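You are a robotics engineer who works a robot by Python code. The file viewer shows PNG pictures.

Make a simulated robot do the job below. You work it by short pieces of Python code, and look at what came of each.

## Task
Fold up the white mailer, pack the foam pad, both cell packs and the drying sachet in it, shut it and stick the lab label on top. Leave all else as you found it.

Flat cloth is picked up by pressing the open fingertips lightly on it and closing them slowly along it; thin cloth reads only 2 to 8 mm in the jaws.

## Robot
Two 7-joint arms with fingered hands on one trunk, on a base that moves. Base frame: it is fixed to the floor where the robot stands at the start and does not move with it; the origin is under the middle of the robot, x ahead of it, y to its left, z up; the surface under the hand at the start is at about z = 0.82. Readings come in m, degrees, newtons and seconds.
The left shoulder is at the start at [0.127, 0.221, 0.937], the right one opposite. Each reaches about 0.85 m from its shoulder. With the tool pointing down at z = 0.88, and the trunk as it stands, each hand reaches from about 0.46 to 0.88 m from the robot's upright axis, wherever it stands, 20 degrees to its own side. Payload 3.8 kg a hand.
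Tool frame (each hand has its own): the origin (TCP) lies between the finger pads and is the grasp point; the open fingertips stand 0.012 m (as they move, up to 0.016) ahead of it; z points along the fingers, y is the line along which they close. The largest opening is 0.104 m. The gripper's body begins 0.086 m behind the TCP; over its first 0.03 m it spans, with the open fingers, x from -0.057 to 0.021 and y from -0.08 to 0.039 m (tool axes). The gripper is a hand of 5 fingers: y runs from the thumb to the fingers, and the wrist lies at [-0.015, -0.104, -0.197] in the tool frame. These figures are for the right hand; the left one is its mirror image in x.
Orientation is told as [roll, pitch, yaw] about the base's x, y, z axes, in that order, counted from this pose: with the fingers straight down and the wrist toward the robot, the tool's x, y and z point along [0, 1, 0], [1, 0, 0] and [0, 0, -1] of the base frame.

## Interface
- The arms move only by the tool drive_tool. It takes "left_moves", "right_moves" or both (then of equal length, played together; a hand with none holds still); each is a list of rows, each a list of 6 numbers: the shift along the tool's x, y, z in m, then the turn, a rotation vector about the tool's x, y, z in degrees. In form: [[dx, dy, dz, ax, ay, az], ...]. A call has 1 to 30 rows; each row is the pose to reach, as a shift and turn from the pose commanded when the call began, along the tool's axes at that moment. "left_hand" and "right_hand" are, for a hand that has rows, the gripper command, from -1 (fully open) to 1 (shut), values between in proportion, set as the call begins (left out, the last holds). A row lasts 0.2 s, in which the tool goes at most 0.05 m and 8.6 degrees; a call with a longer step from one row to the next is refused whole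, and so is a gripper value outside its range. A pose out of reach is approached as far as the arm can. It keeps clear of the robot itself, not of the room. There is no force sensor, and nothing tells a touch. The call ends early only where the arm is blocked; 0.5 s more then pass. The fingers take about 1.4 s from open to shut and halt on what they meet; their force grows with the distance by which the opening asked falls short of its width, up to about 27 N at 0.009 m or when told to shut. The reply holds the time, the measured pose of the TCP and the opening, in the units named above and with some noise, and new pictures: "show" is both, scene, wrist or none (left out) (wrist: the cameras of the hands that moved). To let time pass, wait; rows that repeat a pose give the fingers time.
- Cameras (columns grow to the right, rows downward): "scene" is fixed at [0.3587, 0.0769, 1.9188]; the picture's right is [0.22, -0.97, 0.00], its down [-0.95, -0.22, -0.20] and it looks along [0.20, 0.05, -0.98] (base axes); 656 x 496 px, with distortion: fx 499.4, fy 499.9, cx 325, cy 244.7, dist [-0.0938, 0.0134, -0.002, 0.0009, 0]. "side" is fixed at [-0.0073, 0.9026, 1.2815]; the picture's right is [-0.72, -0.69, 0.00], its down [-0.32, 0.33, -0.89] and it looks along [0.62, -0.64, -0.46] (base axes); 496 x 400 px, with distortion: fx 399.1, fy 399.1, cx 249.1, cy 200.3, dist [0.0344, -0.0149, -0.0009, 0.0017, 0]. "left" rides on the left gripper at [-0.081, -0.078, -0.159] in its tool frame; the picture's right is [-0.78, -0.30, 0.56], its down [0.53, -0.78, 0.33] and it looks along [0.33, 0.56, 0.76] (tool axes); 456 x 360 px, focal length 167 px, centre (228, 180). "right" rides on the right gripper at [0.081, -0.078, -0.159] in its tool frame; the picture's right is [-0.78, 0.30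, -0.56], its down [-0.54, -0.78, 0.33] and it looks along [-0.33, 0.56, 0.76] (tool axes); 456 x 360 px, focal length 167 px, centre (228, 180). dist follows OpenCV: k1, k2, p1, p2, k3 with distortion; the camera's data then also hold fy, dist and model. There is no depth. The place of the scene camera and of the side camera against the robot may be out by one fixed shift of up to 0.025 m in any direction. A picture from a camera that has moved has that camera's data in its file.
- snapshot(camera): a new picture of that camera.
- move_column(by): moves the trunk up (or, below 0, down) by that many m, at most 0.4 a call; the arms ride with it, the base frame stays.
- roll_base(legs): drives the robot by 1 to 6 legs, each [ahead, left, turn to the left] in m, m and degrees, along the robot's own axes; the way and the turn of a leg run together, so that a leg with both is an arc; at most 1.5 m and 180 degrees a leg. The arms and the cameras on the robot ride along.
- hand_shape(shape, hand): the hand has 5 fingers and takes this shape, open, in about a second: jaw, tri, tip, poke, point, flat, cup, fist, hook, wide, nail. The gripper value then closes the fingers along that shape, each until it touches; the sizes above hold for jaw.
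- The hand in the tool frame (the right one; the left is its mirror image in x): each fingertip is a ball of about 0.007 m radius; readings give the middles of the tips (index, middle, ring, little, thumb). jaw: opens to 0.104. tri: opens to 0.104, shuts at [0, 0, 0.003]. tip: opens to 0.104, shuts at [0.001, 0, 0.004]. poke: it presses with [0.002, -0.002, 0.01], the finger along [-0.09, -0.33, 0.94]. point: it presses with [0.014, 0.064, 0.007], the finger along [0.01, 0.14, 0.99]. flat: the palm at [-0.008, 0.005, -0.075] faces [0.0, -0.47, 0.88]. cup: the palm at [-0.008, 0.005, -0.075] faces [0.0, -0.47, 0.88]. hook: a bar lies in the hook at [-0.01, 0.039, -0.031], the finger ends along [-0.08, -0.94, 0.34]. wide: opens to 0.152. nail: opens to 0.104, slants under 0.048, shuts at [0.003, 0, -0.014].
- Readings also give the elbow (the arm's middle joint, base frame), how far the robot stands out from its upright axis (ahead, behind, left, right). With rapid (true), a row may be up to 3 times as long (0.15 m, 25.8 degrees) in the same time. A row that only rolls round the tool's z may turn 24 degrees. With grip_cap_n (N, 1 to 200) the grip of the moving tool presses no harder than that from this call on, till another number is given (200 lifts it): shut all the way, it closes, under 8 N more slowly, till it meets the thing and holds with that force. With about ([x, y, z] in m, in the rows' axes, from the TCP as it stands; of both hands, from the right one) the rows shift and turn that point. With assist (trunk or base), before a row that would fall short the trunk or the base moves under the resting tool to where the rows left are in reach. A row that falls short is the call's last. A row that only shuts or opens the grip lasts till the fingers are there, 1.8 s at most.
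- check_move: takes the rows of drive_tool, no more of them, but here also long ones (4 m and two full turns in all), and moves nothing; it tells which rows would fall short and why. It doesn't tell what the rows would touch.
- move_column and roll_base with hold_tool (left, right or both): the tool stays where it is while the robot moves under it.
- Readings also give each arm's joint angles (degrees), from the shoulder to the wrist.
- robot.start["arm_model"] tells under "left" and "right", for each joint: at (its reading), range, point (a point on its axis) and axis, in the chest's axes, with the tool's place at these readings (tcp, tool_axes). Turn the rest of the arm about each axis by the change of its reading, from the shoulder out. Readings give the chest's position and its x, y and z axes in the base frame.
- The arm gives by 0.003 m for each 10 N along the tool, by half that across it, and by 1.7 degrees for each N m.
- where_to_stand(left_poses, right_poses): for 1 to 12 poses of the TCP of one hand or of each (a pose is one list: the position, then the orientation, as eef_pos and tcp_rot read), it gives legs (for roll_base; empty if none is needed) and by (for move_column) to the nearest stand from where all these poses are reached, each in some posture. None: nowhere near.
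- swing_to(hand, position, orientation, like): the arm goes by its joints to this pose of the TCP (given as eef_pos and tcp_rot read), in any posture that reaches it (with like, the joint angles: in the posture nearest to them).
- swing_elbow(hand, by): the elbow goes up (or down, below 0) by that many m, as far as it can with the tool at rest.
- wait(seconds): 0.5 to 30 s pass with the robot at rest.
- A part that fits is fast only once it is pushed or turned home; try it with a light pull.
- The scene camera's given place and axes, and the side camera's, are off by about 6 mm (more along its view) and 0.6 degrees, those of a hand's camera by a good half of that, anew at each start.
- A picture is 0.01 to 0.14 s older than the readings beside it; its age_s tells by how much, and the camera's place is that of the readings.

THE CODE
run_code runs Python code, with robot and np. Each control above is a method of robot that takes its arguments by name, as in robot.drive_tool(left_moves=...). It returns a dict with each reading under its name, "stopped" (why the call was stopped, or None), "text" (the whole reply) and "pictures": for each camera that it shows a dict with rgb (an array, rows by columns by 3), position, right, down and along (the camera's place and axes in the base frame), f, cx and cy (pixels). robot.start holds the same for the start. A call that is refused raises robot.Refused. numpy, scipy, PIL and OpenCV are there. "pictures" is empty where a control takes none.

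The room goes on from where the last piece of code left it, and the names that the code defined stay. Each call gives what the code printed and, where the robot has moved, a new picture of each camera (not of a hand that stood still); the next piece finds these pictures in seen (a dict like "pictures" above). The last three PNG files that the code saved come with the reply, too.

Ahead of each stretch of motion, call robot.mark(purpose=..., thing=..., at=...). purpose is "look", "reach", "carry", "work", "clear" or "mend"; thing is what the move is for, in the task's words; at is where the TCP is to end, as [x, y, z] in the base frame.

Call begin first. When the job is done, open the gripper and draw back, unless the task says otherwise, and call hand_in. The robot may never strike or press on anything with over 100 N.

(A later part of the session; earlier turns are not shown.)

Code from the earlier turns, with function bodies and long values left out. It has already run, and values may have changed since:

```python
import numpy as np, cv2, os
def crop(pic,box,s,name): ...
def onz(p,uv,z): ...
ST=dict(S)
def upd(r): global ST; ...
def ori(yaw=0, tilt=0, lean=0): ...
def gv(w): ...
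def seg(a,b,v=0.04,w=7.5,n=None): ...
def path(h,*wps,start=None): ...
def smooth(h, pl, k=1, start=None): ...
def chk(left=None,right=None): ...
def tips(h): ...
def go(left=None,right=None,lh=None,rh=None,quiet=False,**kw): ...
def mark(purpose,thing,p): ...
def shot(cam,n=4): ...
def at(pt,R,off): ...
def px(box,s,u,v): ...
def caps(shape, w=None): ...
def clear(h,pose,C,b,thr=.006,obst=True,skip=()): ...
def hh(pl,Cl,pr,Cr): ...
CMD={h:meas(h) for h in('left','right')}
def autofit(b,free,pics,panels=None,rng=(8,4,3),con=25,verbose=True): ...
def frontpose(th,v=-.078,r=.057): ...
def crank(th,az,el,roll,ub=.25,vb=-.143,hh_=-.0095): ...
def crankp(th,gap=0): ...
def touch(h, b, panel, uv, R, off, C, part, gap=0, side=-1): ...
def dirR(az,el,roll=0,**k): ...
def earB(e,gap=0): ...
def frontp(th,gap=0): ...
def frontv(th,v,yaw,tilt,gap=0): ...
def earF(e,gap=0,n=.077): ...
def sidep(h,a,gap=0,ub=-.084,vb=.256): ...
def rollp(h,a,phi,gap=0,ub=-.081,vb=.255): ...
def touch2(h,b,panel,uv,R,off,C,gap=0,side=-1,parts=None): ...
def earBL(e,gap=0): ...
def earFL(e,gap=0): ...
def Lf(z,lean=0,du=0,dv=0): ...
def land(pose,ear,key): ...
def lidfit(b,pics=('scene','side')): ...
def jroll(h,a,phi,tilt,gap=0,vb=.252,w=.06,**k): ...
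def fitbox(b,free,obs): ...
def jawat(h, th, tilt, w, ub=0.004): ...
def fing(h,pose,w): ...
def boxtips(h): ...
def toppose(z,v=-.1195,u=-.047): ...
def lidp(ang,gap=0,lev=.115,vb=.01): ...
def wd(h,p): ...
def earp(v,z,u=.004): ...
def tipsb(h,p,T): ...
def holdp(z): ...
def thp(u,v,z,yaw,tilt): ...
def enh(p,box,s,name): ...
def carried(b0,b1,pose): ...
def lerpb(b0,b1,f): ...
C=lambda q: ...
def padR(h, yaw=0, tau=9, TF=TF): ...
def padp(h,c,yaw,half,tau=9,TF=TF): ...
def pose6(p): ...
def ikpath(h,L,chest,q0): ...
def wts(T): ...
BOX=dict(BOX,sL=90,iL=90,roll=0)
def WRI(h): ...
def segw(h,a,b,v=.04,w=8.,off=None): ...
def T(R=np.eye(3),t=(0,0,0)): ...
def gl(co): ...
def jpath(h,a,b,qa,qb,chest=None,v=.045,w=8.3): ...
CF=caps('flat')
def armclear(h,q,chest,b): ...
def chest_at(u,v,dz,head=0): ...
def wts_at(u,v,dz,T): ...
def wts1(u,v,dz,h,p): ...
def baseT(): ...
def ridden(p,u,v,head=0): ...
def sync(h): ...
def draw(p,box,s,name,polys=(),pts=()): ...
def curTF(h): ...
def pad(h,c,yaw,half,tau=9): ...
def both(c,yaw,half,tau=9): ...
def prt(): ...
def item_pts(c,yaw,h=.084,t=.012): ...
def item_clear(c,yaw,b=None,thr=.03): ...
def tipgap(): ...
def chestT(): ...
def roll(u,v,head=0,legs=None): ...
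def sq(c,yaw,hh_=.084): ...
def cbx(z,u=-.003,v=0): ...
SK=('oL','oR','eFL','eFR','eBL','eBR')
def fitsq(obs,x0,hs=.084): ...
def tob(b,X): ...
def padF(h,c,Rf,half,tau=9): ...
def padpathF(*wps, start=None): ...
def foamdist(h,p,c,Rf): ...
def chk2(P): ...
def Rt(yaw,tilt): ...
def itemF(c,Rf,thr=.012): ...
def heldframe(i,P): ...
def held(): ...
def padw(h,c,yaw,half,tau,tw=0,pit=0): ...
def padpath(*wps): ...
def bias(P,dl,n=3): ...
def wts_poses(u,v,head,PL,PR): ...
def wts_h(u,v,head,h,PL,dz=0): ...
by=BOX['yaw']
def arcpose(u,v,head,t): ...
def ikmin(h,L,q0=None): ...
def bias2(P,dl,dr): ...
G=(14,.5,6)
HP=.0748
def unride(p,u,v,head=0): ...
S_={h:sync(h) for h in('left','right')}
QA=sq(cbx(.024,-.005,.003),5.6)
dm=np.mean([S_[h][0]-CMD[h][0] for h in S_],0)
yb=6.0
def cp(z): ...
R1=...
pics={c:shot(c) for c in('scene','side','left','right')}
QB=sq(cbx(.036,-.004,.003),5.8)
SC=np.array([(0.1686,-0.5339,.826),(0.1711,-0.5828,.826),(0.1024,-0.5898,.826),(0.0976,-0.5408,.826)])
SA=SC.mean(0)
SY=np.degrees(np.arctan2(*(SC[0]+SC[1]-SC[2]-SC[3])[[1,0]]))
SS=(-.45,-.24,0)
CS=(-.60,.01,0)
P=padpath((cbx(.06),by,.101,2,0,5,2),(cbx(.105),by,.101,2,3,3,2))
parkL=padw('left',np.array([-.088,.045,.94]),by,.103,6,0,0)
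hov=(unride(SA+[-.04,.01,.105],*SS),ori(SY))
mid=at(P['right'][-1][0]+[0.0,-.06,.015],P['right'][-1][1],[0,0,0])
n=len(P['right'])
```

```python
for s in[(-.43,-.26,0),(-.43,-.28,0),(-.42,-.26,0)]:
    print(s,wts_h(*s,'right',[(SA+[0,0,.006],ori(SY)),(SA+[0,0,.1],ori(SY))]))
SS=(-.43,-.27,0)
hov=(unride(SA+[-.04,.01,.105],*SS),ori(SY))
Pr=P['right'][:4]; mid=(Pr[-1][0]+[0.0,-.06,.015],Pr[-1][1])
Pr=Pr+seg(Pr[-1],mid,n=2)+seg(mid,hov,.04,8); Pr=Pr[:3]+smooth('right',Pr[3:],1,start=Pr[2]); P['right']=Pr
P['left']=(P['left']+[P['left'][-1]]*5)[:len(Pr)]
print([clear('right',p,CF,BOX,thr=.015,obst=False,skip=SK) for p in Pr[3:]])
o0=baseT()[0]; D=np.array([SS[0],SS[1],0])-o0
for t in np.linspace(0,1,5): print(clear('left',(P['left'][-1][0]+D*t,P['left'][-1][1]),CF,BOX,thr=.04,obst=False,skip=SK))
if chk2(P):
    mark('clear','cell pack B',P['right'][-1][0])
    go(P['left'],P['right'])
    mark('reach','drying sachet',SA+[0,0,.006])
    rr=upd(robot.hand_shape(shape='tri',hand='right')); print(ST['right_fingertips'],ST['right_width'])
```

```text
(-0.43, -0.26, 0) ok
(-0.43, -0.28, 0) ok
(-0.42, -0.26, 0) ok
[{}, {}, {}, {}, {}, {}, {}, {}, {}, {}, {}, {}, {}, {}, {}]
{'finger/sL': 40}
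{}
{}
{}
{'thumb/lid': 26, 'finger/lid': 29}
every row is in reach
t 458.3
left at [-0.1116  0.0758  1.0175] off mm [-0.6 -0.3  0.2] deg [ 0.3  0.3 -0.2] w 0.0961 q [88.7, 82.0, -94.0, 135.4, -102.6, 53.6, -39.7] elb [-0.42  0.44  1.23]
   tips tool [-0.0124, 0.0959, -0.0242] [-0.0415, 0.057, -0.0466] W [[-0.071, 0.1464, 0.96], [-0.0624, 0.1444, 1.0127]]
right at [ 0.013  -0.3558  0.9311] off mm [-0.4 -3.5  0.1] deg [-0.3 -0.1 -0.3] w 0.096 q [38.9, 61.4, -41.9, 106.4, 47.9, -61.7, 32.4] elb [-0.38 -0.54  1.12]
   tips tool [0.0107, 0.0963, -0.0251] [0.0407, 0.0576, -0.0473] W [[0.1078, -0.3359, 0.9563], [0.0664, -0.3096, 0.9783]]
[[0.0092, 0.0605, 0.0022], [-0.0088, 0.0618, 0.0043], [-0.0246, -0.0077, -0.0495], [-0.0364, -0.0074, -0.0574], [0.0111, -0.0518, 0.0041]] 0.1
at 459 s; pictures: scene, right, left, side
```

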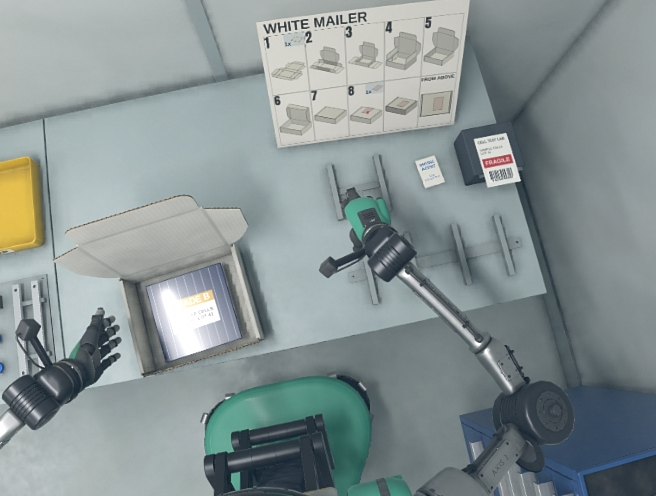

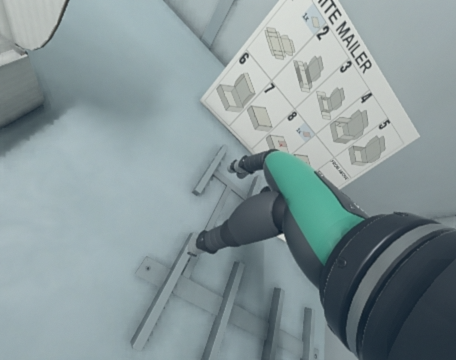

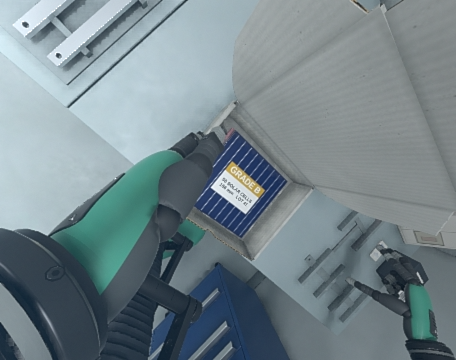

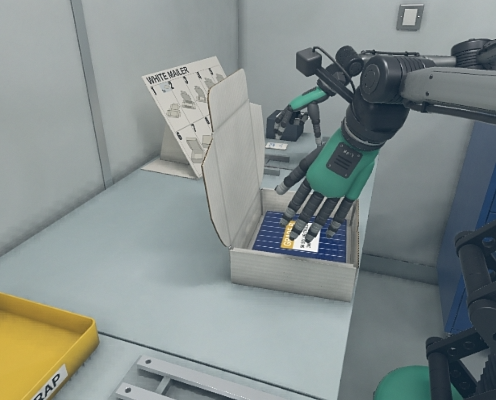

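```python
pics={c:shot(c) for c in('scene','side','left')}
B2=autofit(dict(BOX),['u','v','yaw','lid','dR','dL'],[pics['scene'],pics['side'],pics['left']]); BOX.update(B2); by=BOX['yaw']
rr=roll(-.435,-.27,0)
for h in('left','right'): CMD[h]=sync(h)
print(ST['right_fingertips'],ST['right_width'])
pics={c:shot(c) for c in('scene','side','left','right')}
draw(pics['right'],(150,110,290,270),7,'/tmp/a.png',[SC,SC-[0,0,.006]],tips('right'))
draw(pics['side'],(250,120,310,165),16,'/tmp/b.png',[SC,SC-[0,0,.006]])
```

```text
{'u': -0.0715, 'v': 0.0159, 'yaw': 5.9419, 'lid': -4.3898, 'dR': 11.5636, 'dL': -1.1331} n [172, 125, 56] med 0.64
stopped None stand [-0.4378 -0.2721  0.    ] -0.13 t 461.3
left at [-0.033  -0.1239  1.0186] off mm [-0.1 -0.8  1.3] deg [ 0.3  0.3 -0.2] w 0.0961 q [88.7, 82.0, -94.0, 135.4, -102.6, 53.6, -39.7] elb [-0.34  0.23  1.23]
   tips tool [-0.0124, 0.0959, -0.0242] [-0.0415, 0.057, -0.0466] W [[0.0075, -0.0534, 0.9609], [0.0161, -0.0553, 1.0137]]
right at [ 0.0903 -0.5545  0.9307] off mm [-1.1 -2.9 -0.3] deg [-0.2 -0.1 -0.4] w 0.1036 q [38.9, 61.3, -41.8, 106.5, 47.9, -61.8, 32.6] elb [-0.3  -0.74  1.12]
   tips tool [0.0084, 0.059, 0.0033] [0.0005, -0.0584, 0.0021] W [[0.1483, -0.5407, 0.9275], [0.0321, -0.5594, 0.9285]]
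left n 30 res 0.0016 dp [-1.4  0.8  1.6] dR [ 0.3  -0.04 -0.07]
right n 35 res 0.001 dp [-1.2 -2.3  0.9] dR [-0.19 -0.07 -0.19]
[[0.0084, 0.059, 0.0033], [-0.009, 0.0587, 0.0039], [-0.0248, -0.0076, -0.0551], [-0.0354, -0.0083, -0.0621], [0.0005, -0.0584, 0.0021]] 0.1036
at 461 s; pictures: scene, right, left, side, a.png, b.png
```

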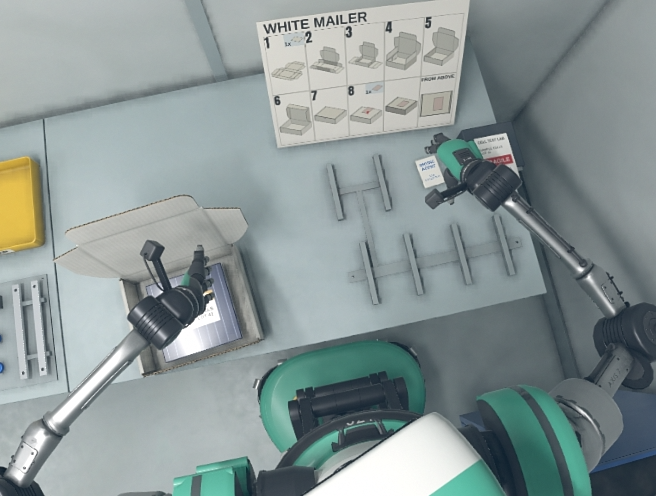

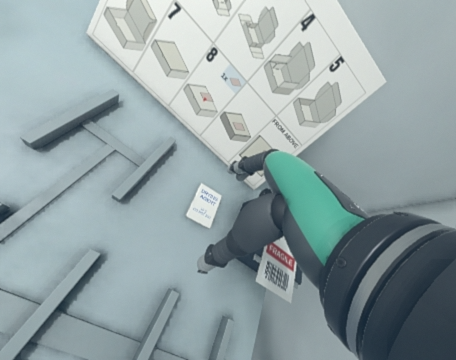

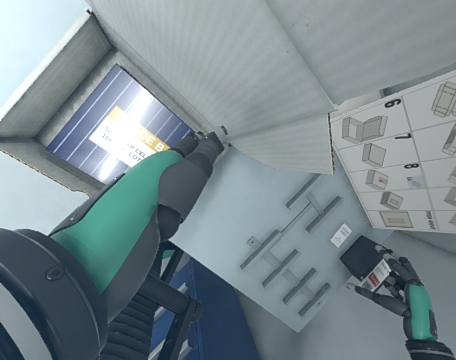

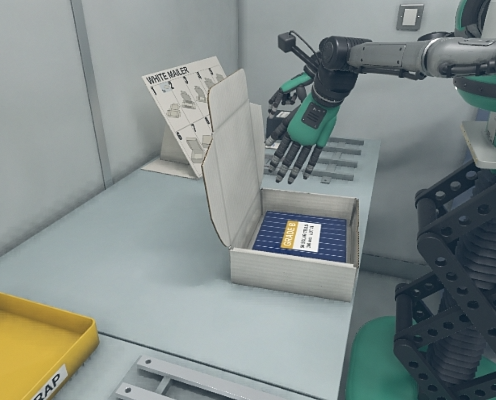

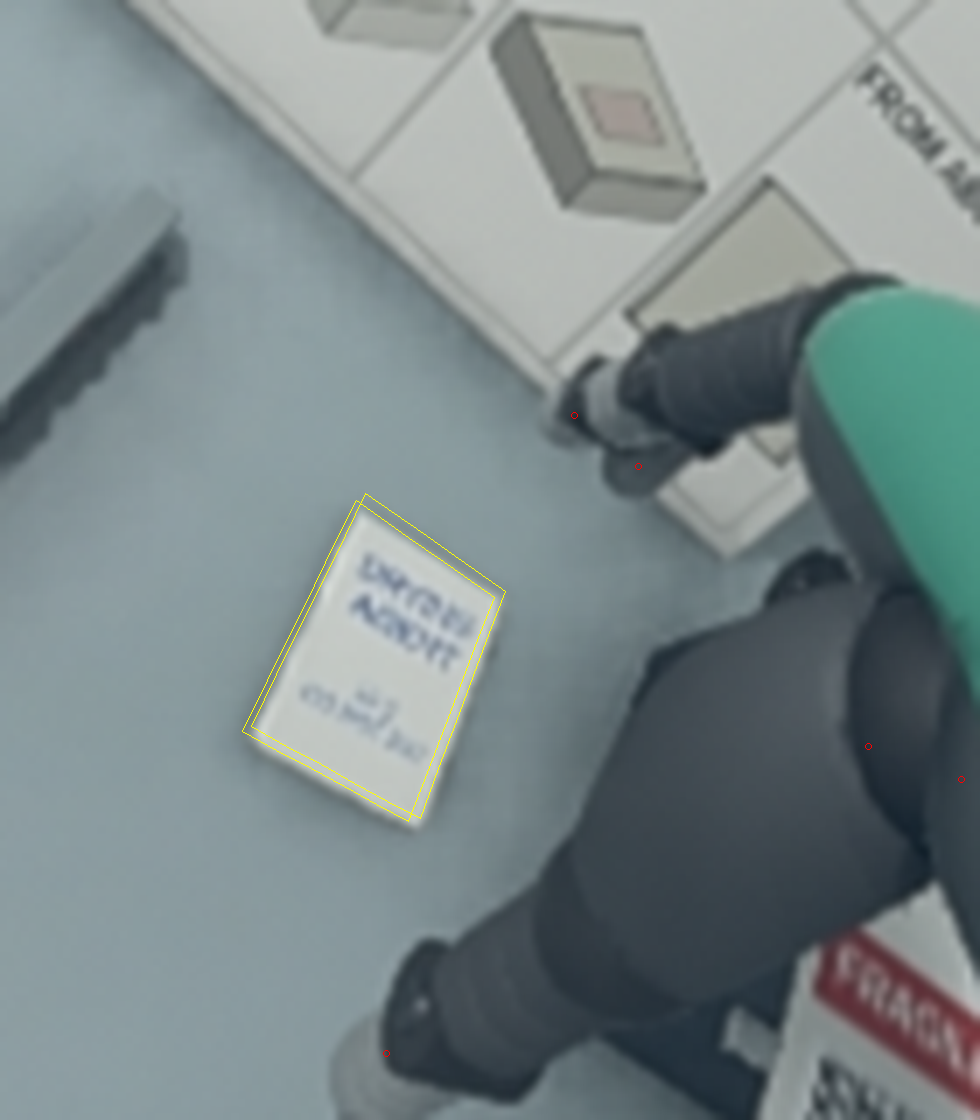

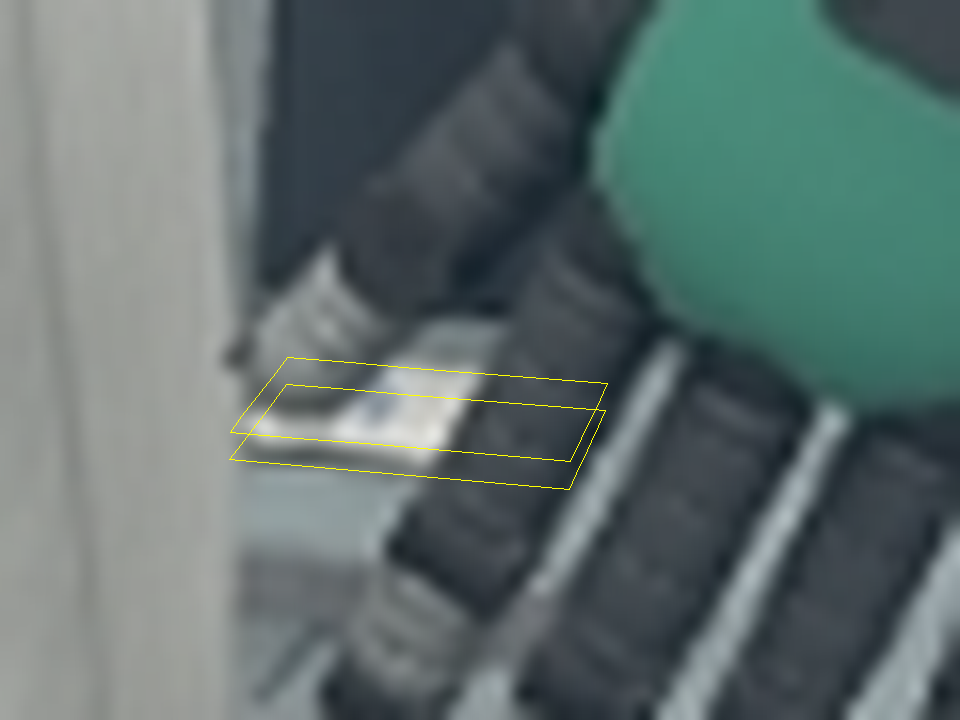

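```python
SA=np.array([0.133,-0.562,.8197])
Rr_=ori(SY)
r=path('right',(SA+[-.004,0,.045],Rr_,.035),(SA+[0,0,.017],Rr_,.015))
r=smooth('right',r,1)
print([clear('right',p,caps('jaw',.088),BOX,thr=.012) for p in r]); chk(None,r)
mark('reach','drying sachet',r[-1][0])
go(None,r,rh=gv(.088))
print(ST['right_fingertips'],tips('right').round(4).tolist())
pr=shot('right'); pl_=shot('left')
S2=SC+[-.002,0,0]
draw(pr,(170,130,290,300),6.5,'/tmp/a.png',[S2,S2-[0,0,.006]],tips('right')[[0,1,4]])
```

```text
[{}, {}, {}, {}, {'little/disp': 12, 'thumb/table': 6, 'ring/table': 10, 'middle/table': 6, 'index/table': 6}]
right every row is in reach
right fingertips at the last pose, as now bent (base frame): [[0.841, -0.035, 0.834], [0.85, -0.05, 0.833], [0.801, -0.097, 0.892], [0.805, -0.107, 0.899], [0.743, -0.101, 0.835]]
t 462.8
right at [ 0.1324 -0.5623  0.8355] off mm [-0.6 -0.3 -1.2] deg [-0.3 -0.1 -0.4] w 0.0878 q [38.3, 49.7, -45.9, 86.5, 42.9, -50.7, 25.3] elb [-0.28 -0.7   1.08]
   tips tool [0.0082, 0.0512, 0.004] [0.0006, -0.0522, 0.0027] W [[0.1827, -0.5495, 0.8315], [0.0804, -0.5666, 0.8327]]
[[0.0082, 0.0512, 0.004], [-0.0085, 0.0511, 0.0044], [-0.0248, -0.0076, -0.0551], [-0.0354, -0.0083, -0.0621], [0.0006, -0.0522, 0.0027]] [[0.1827, -0.5495, 0.8315], [0.1841, -0.5661, 0.8312], [0.127, -0.5875, 0.8907], [0.1273, -0.598, 0.8978], [0.0804, -0.5666, 0.8327]]
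at 463 s; pictures: scene, right, side, a.png
```

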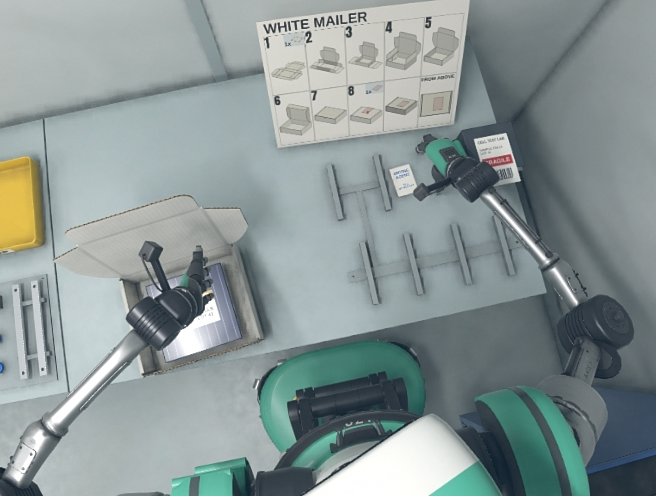

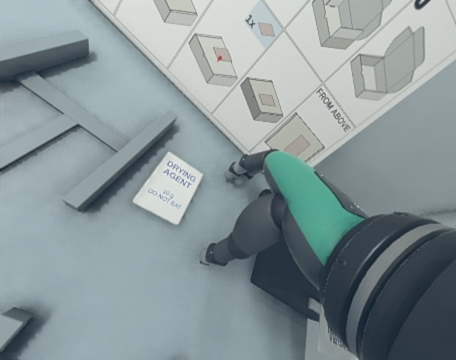

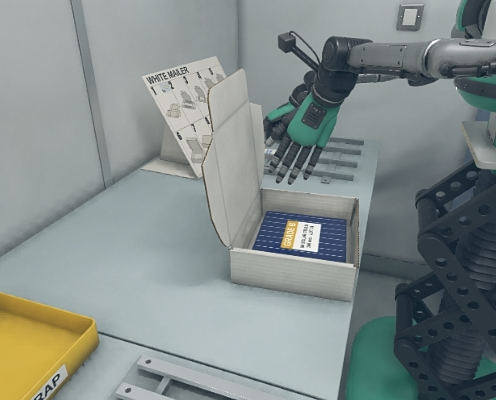

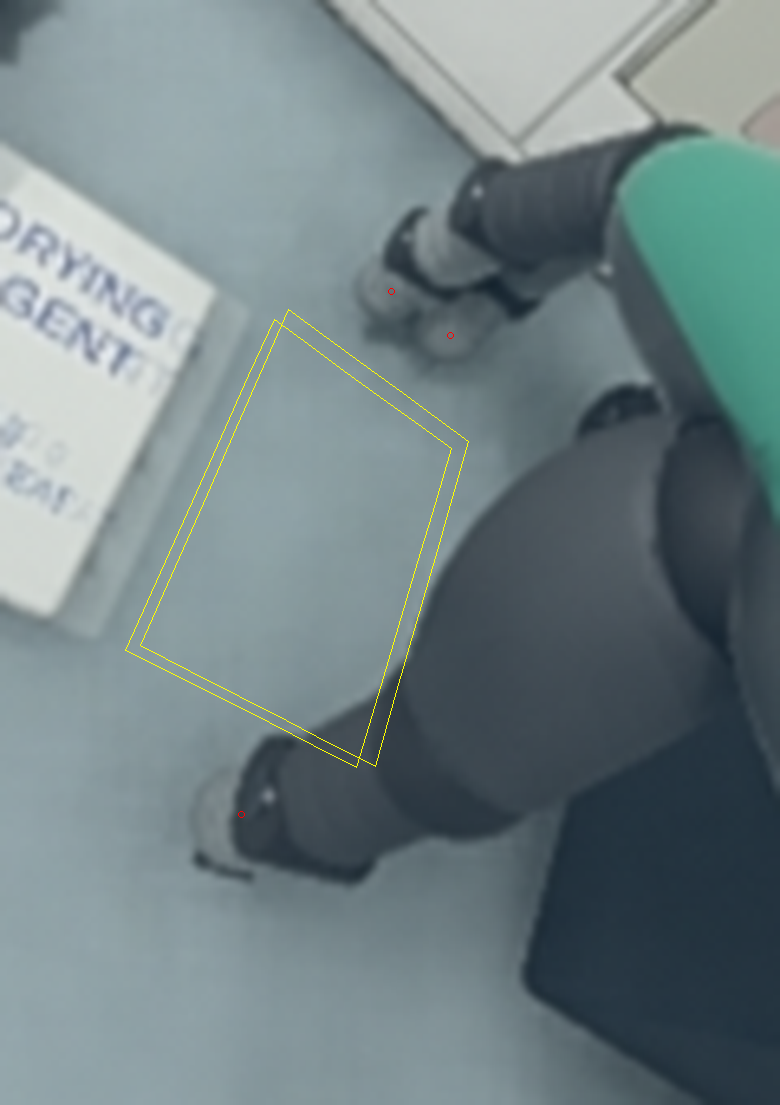

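```python
pr=shot('right'); pl_=shot('left'); ps=shot('scene')
crop(pr,(50,95,260,275),5.5,'/tmp/a.png')
crop(ps,(360,140,460,220),11,'/tmp/b.png')
crop(pl_,(280,170,380,270),10,'/tmp/c.png')
```

```text
at 463 s; pictures: a.png, b.png, c.png
```

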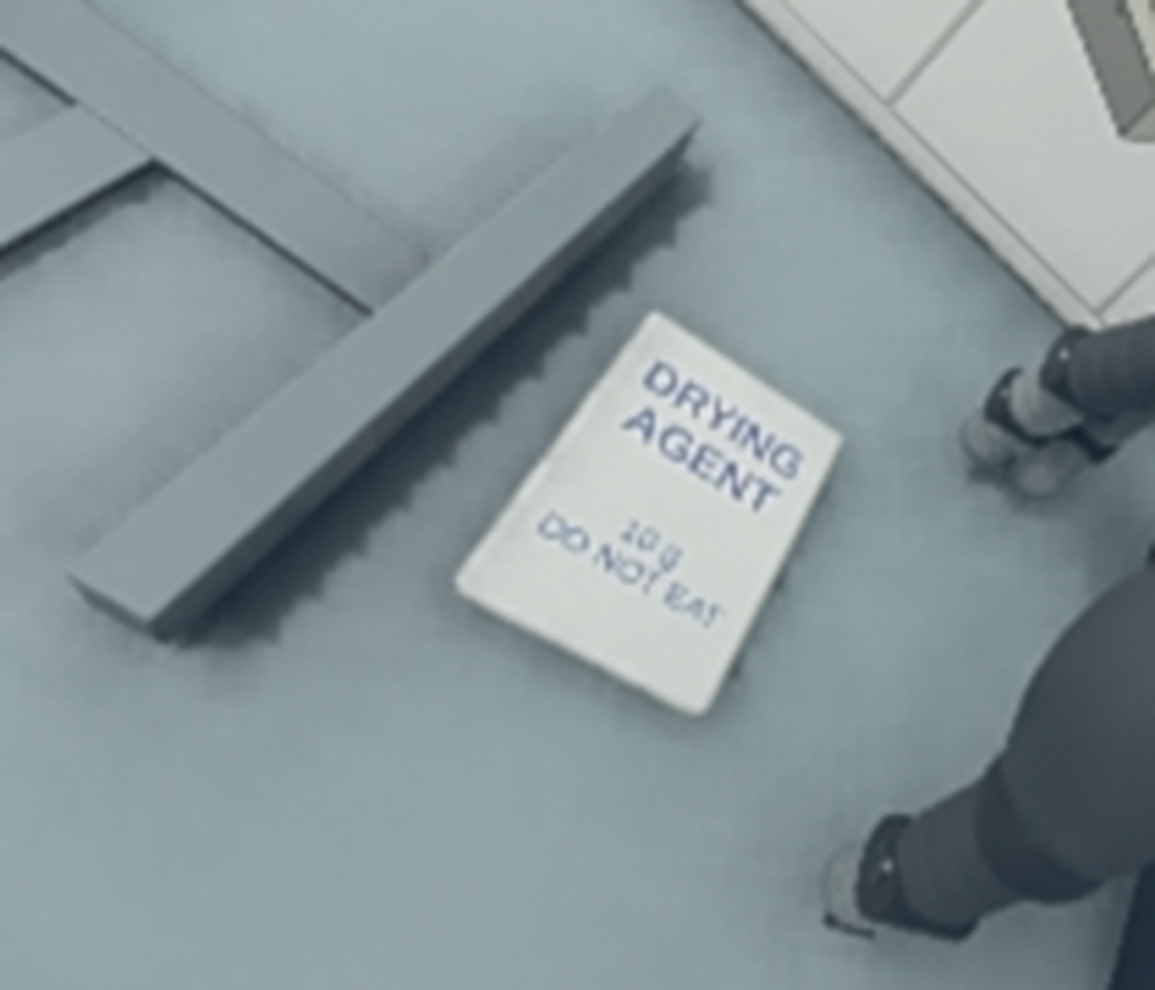

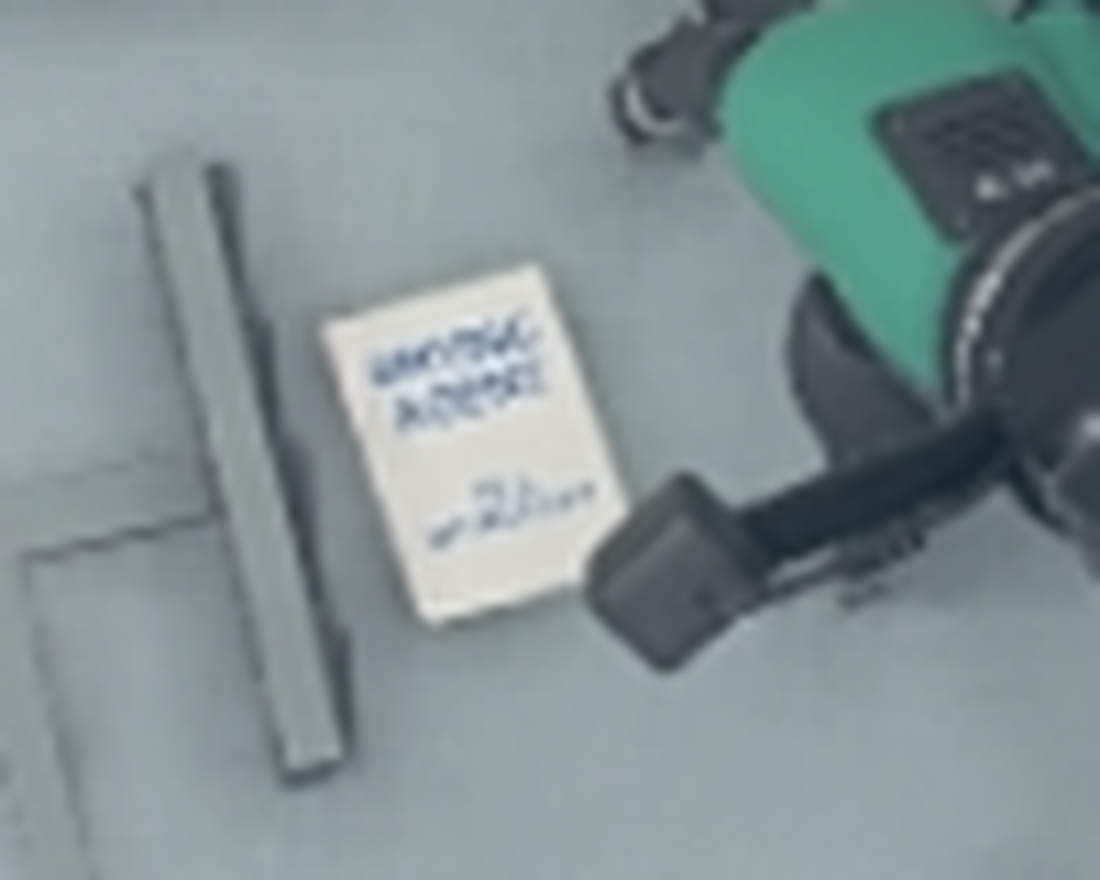

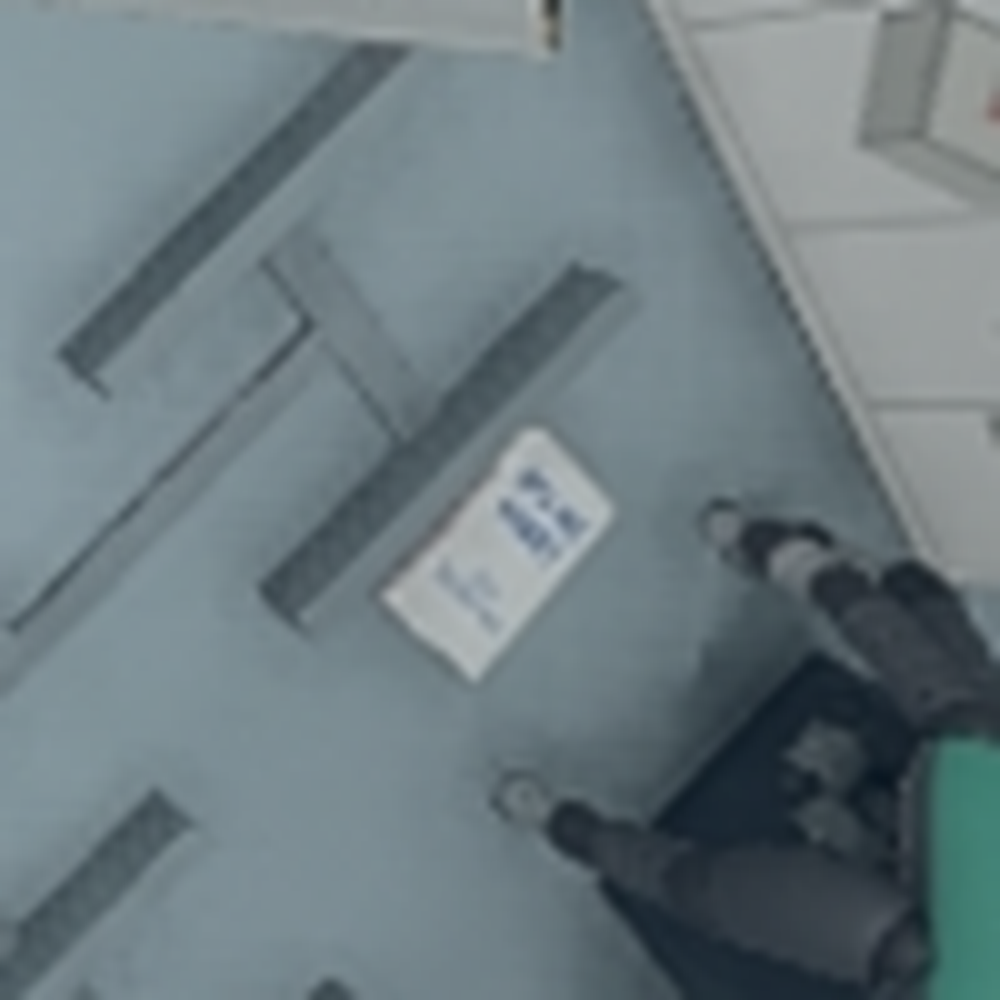

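```python
a=(50,95,260,275); b=(360,140,460,220)
cr=[(657,307),(845,437),(706,712),(461,580)]
X=np.array([np.ravel(onz(pr,px(a,5.5,*c),.8257)) for c in cr]); print(X.round(4),X.mean(0).round(4),[round(np.linalg.norm(X[i]-X[i-1]),4) for i in range(4)])
Xs=np.array([np.ravel(onz(ps,px(b,11,*c),.8257)) for c in[(325,322),(541,260),(430,628)]]); print(Xs.round(4))
SY=np.degrees(np.arctan2(*(X[0]+X[1]-X[2]-X[3])[[1,0]])); print(SY)
print([np.ravel(onz(pr,px(a,5.5,*c),.8357)).round(4) for c in[(700,120),(150,622)]])
enh(pr,(125,185,190,235),16,'/tmp/a.png')
draw(pr,(125,185,190,235),16,'/tmp/b.png',[X,X-[0,0,.006]])
```

```text
[[ 0.1566 -0.4717  0.8257]
 [ 0.1602 -0.5199  0.8257]
 [ 0.0926 -0.526   0.8257]
 [ 0.089  -0.4784  0.8257]] [ 0.1246 -0.499   0.8257] [np.float64(0.0679), np.float64(0.0484), np.float64(0.0679), np.float64(0.0478)]
[[ 0.1587 -0.4715  0.8257]
 [ 0.1631 -0.5194  0.8257]
 [ 0.0891 -0.4773  0.8257]]
5.423759345122898
[array([ 0.1958, -0.4527,  0.8357]), array([ 0.0603, -0.4529,  0.8357])]
at 463 s; pictures: a.png, b.png
```

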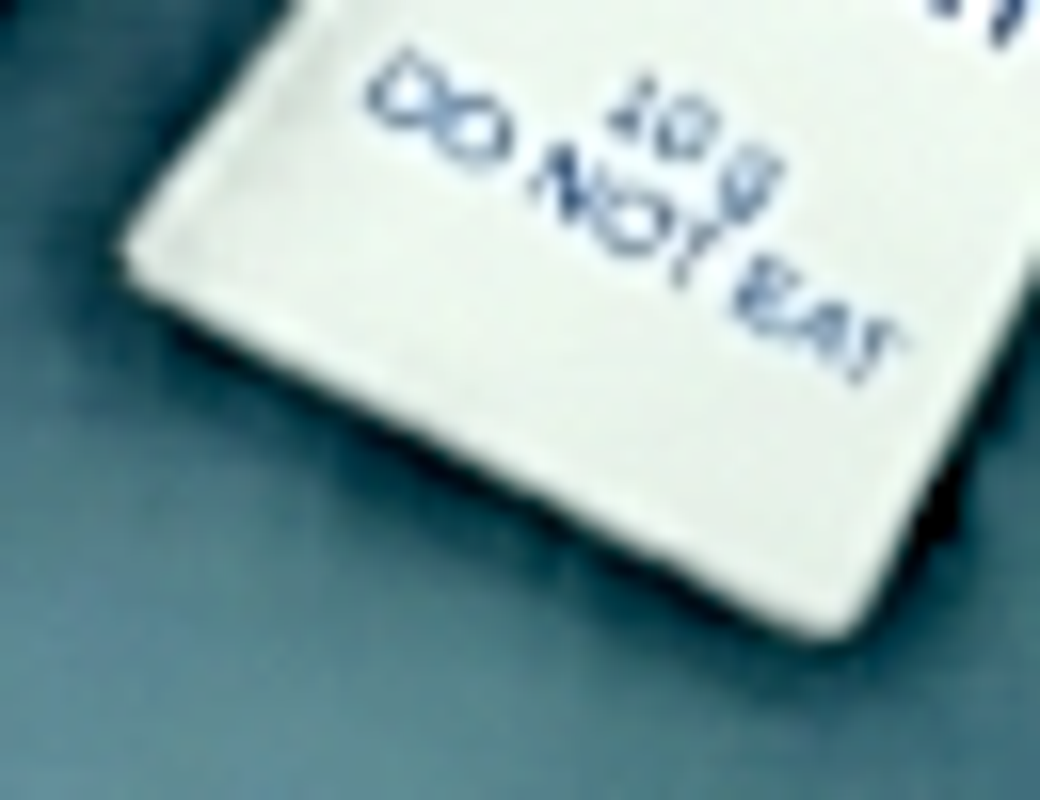

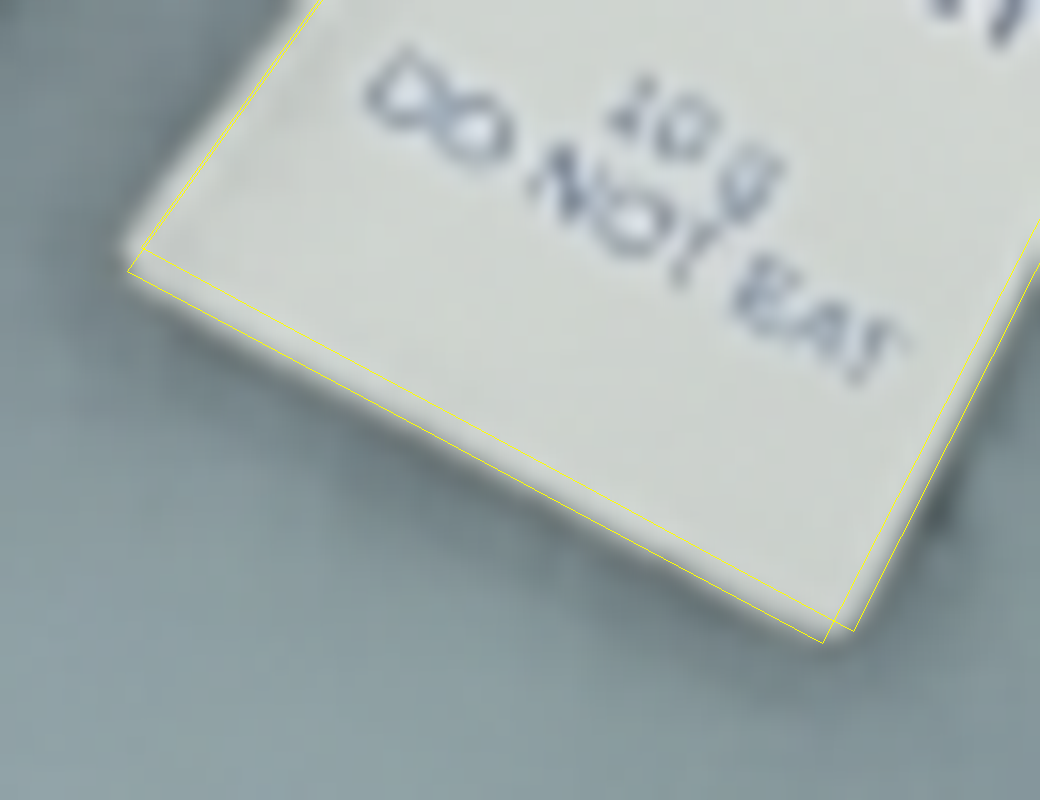

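```python
SA=np.array([0.1255,-0.499,.8197]); Rr_=ori(5.4)
r=path('right',(SA+[0.002,-.02,.020],Rr_,.025),(SA+[0,0,.017],Rr_,.02),(SA+[0,0,.0125],Rr_,.003))
mark('reach','drying sachet',r[-1][0])
go(None,r)
pr=shot('right',2)
draw(pr,(170,130,290,300),5,'/tmp/a.png',[X,X-[0,0,.006]],tips('right')[[0,1,4]])
print(tips('right')[[0,1,4]].round(4).tolist())
```

```text
t 464.4
right at [ 0.1266 -0.4984  0.8321] off mm [ 1.1  0.6 -0.1] deg [-0.3 -0.2 -0.1] w 0.0877 q [37.8, 44.0, -47.5, 90.4, 33.9, -55.5, 33.4] elb [-0.27 -0.68  1.06]
   tips tool [0.0082, 0.0512, 0.004] [0.0006, -0.0522, 0.0027] W [[0.1768, -0.4855, 0.8282], [0.0746, -0.5026, 0.8292]]
[[0.1768, -0.4855, 0.8282], [0.1783, -0.5022, 0.8279], [0.0746, -0.5026, 0.8292]]
at 464 s; pictures: scene, right, side, a.png
```

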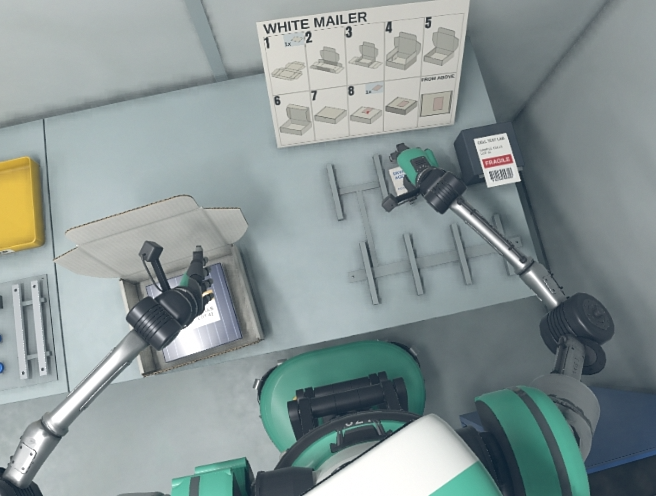

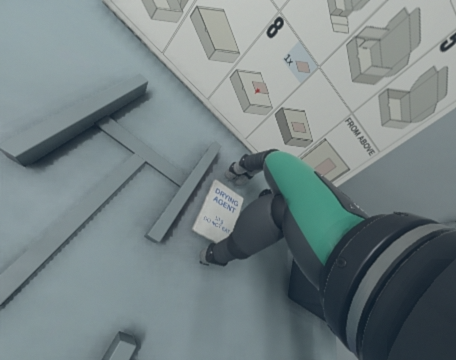

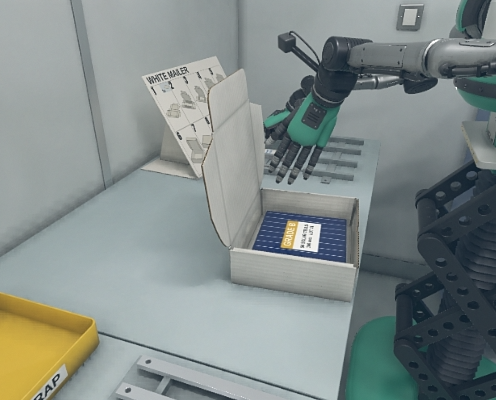

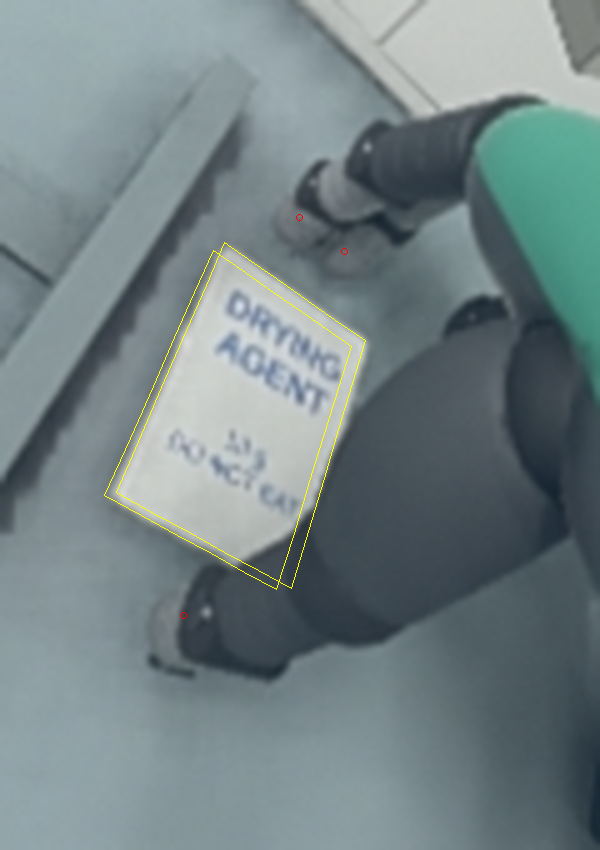

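```python
p0=CMD['right'][0]+[-.001,0,-.0012]
go(None,[(p0,Rr_)],rh=1,grip_cap_n=5)
print(ST['right_width'],ST['right_fingertips'])
if ST['right_width']>.074: 
    go(None,[(p0,Rr_)]*3); print(ST['right_width'])
if .06<ST['right_width']<.074:
    mark('carry','drying sachet',p0+[0,0,.024])
    go(None,path('right',(p0+[0,0,.024],Rr_,.008)))
    print(ST['right_width'],ST['right_fingertips'])
pr=shot('right',2)
crop(pr,(150,120,290,290),5,'/tmp/a.png')
```

```text
t 465.1
right at [ 0.1254 -0.4982  0.832 ] off mm [0.9 0.8 1. ] deg [-0.3 -0.3 -0.1] w 0.0738 q [37.6, 44.1, -47.5, 90.6, 33.6, -55.4, 33.6] elb [-0.27 -0.68  1.06]
   tips tool [0.0079, 0.0429, 0.0043] [0.0002, -0.0447, 0.0032] W [[0.1674, -0.4864, 0.8279], [0.0809, -0.5021, 0.8286]]
0.0738 [[0.0079, 0.0429, 0.0043], [-0.0091, 0.0449, 0.0036], [-0.0248, -0.0076, -0.0551], [-0.0354, -0.0083, -0.0621], [0.0002, -0.0447, 0.0032]]
t 466.3
right at [ 0.1229 -0.4979  0.8533] off mm [-1.6  1.1 -1.7] deg [-0.3 -0.  -0.2] w 0.0622 q [38.7, 45.3, -46.5, 93.4, 35.2, -58.5, 33.4] elb [-0.27 -0.68  1.07]
   tips tool [0.0092, 0.0401, 0.0039] [0.0, -0.0428, 0.0031] W [[0.162, -0.4851, 0.8494], [0.0803, -0.5018, 0.8502]]
0.0622 [[0.0092, 0.0401, 0.0039], [-0.009, 0.0282, 0.0046], [-0.0248, -0.0076, -0.0551], [-0.0354, -0.0083, -0.0621], [0.0, -0.0428, 0.0031]]
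at 466 s; pictures: scene, right, side, a.png
```

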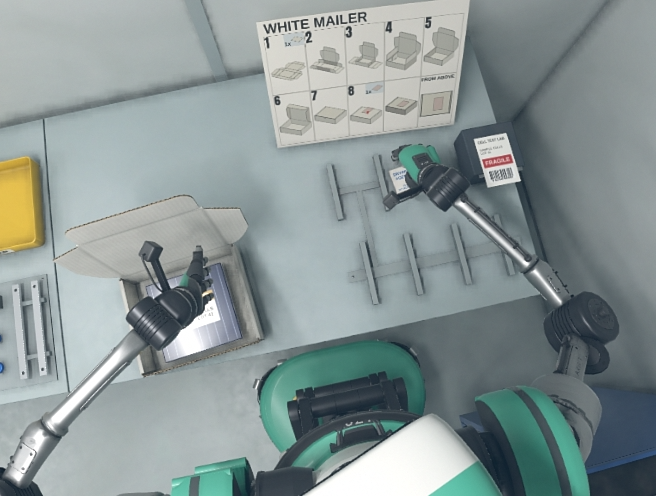

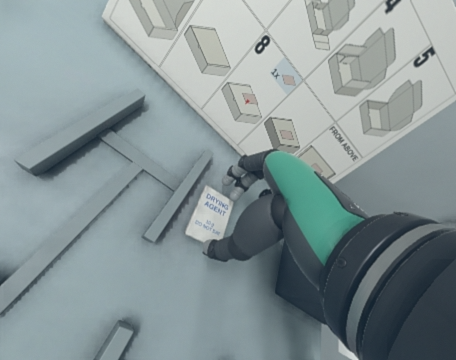

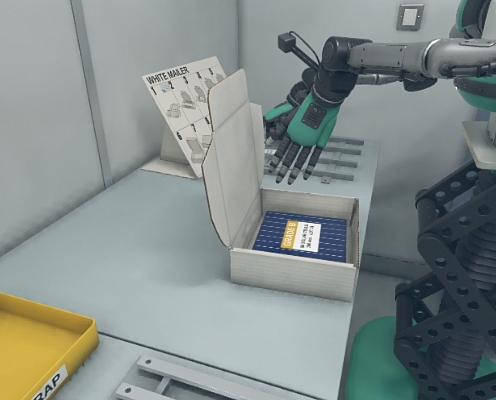

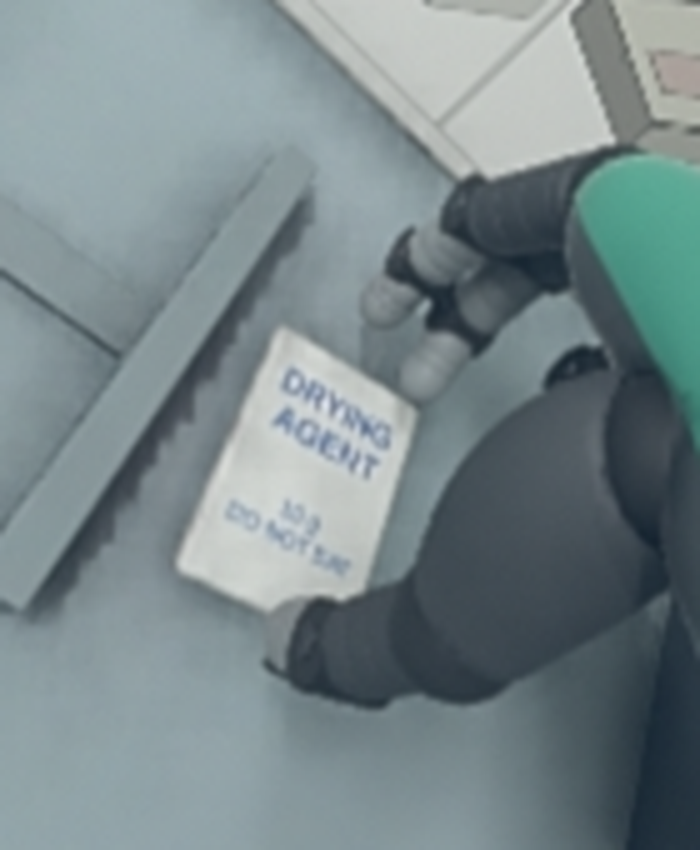

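```python
pr=shot('right'); draw(pr,(150,120,290,290),5,'/tmp/a.png',[X])
mark('mend','drying sachet',p0)
p1=np.array([0.1250,-0.499,.8322])
go(None,[(CMD['right'][0],Rr_)]+path('right',(p1+[0,0,.004],Rr_,.01),(p1,Rr_,.003)),rh=gv(.084))
print(ST['right_width'],ST['right_fingertips'])
go(None,[(p1,Rr_)]*7,rh=1,grip_cap_n=6)
print(ST['right_width'],ST['right_fingertips'])
pr=shot('right',2)
draw(pr,(170,130,290,290),6,'/tmp/b.png',[X],tips('right')[[0,1,4]])
```

```text
t 470.5
right at [ 0.1242 -0.4996  0.8312] off mm [-0.8 -0.6 -1. ] deg [-0.3 -0.  -0.2] w 0.0861 q [38.4, 44.5, -48.4, 90.6, 34.1, -55.3, 33.9] elb [-0.27 -0.68  1.06]
   tips tool [0.0098, 0.0487, 0.0042] [0.0002, -0.0502, 0.002] W [[0.1718, -0.4854, 0.8269], [0.0742, -0.5039, 0.8292]]
0.0861 [[0.0098, 0.0487, 0.0042], [-0.0092, 0.0486, 0.0041], [-0.0248, -0.0076, -0.0551], [-0.0354, -0.0083, -0.0621], [0.0002, -0.0502, 0.002]]
t 473.1
right at [ 0.1247 -0.4978  0.8336] off mm [-0.3  1.2  1.4] deg [-0.3 -0.  -0.2] w 0.0632 q [38.5, 44.5, -48.4, 90.7, 34.2, -55.5, 33.9] elb [-0.27 -0.68  1.06]
   tips tool [0.0092, 0.0374, 0.0033] [0.0, -0.0408, 0.0033] W [[0.1611, -0.4853, 0.8303], [0.084, -0.5015, 0.8303]]
0.0632 [[0.0092, 0.0374, 0.0033], [-0.009, 0.037, 0.0036], [-0.0243, -0.0063, -0.0633], [-0.0363, -0.0072, -0.0681], [0.0, -0.0408, 0.0033]]
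at 473 s; pictures: scene, right, side, a.png, b.png
```

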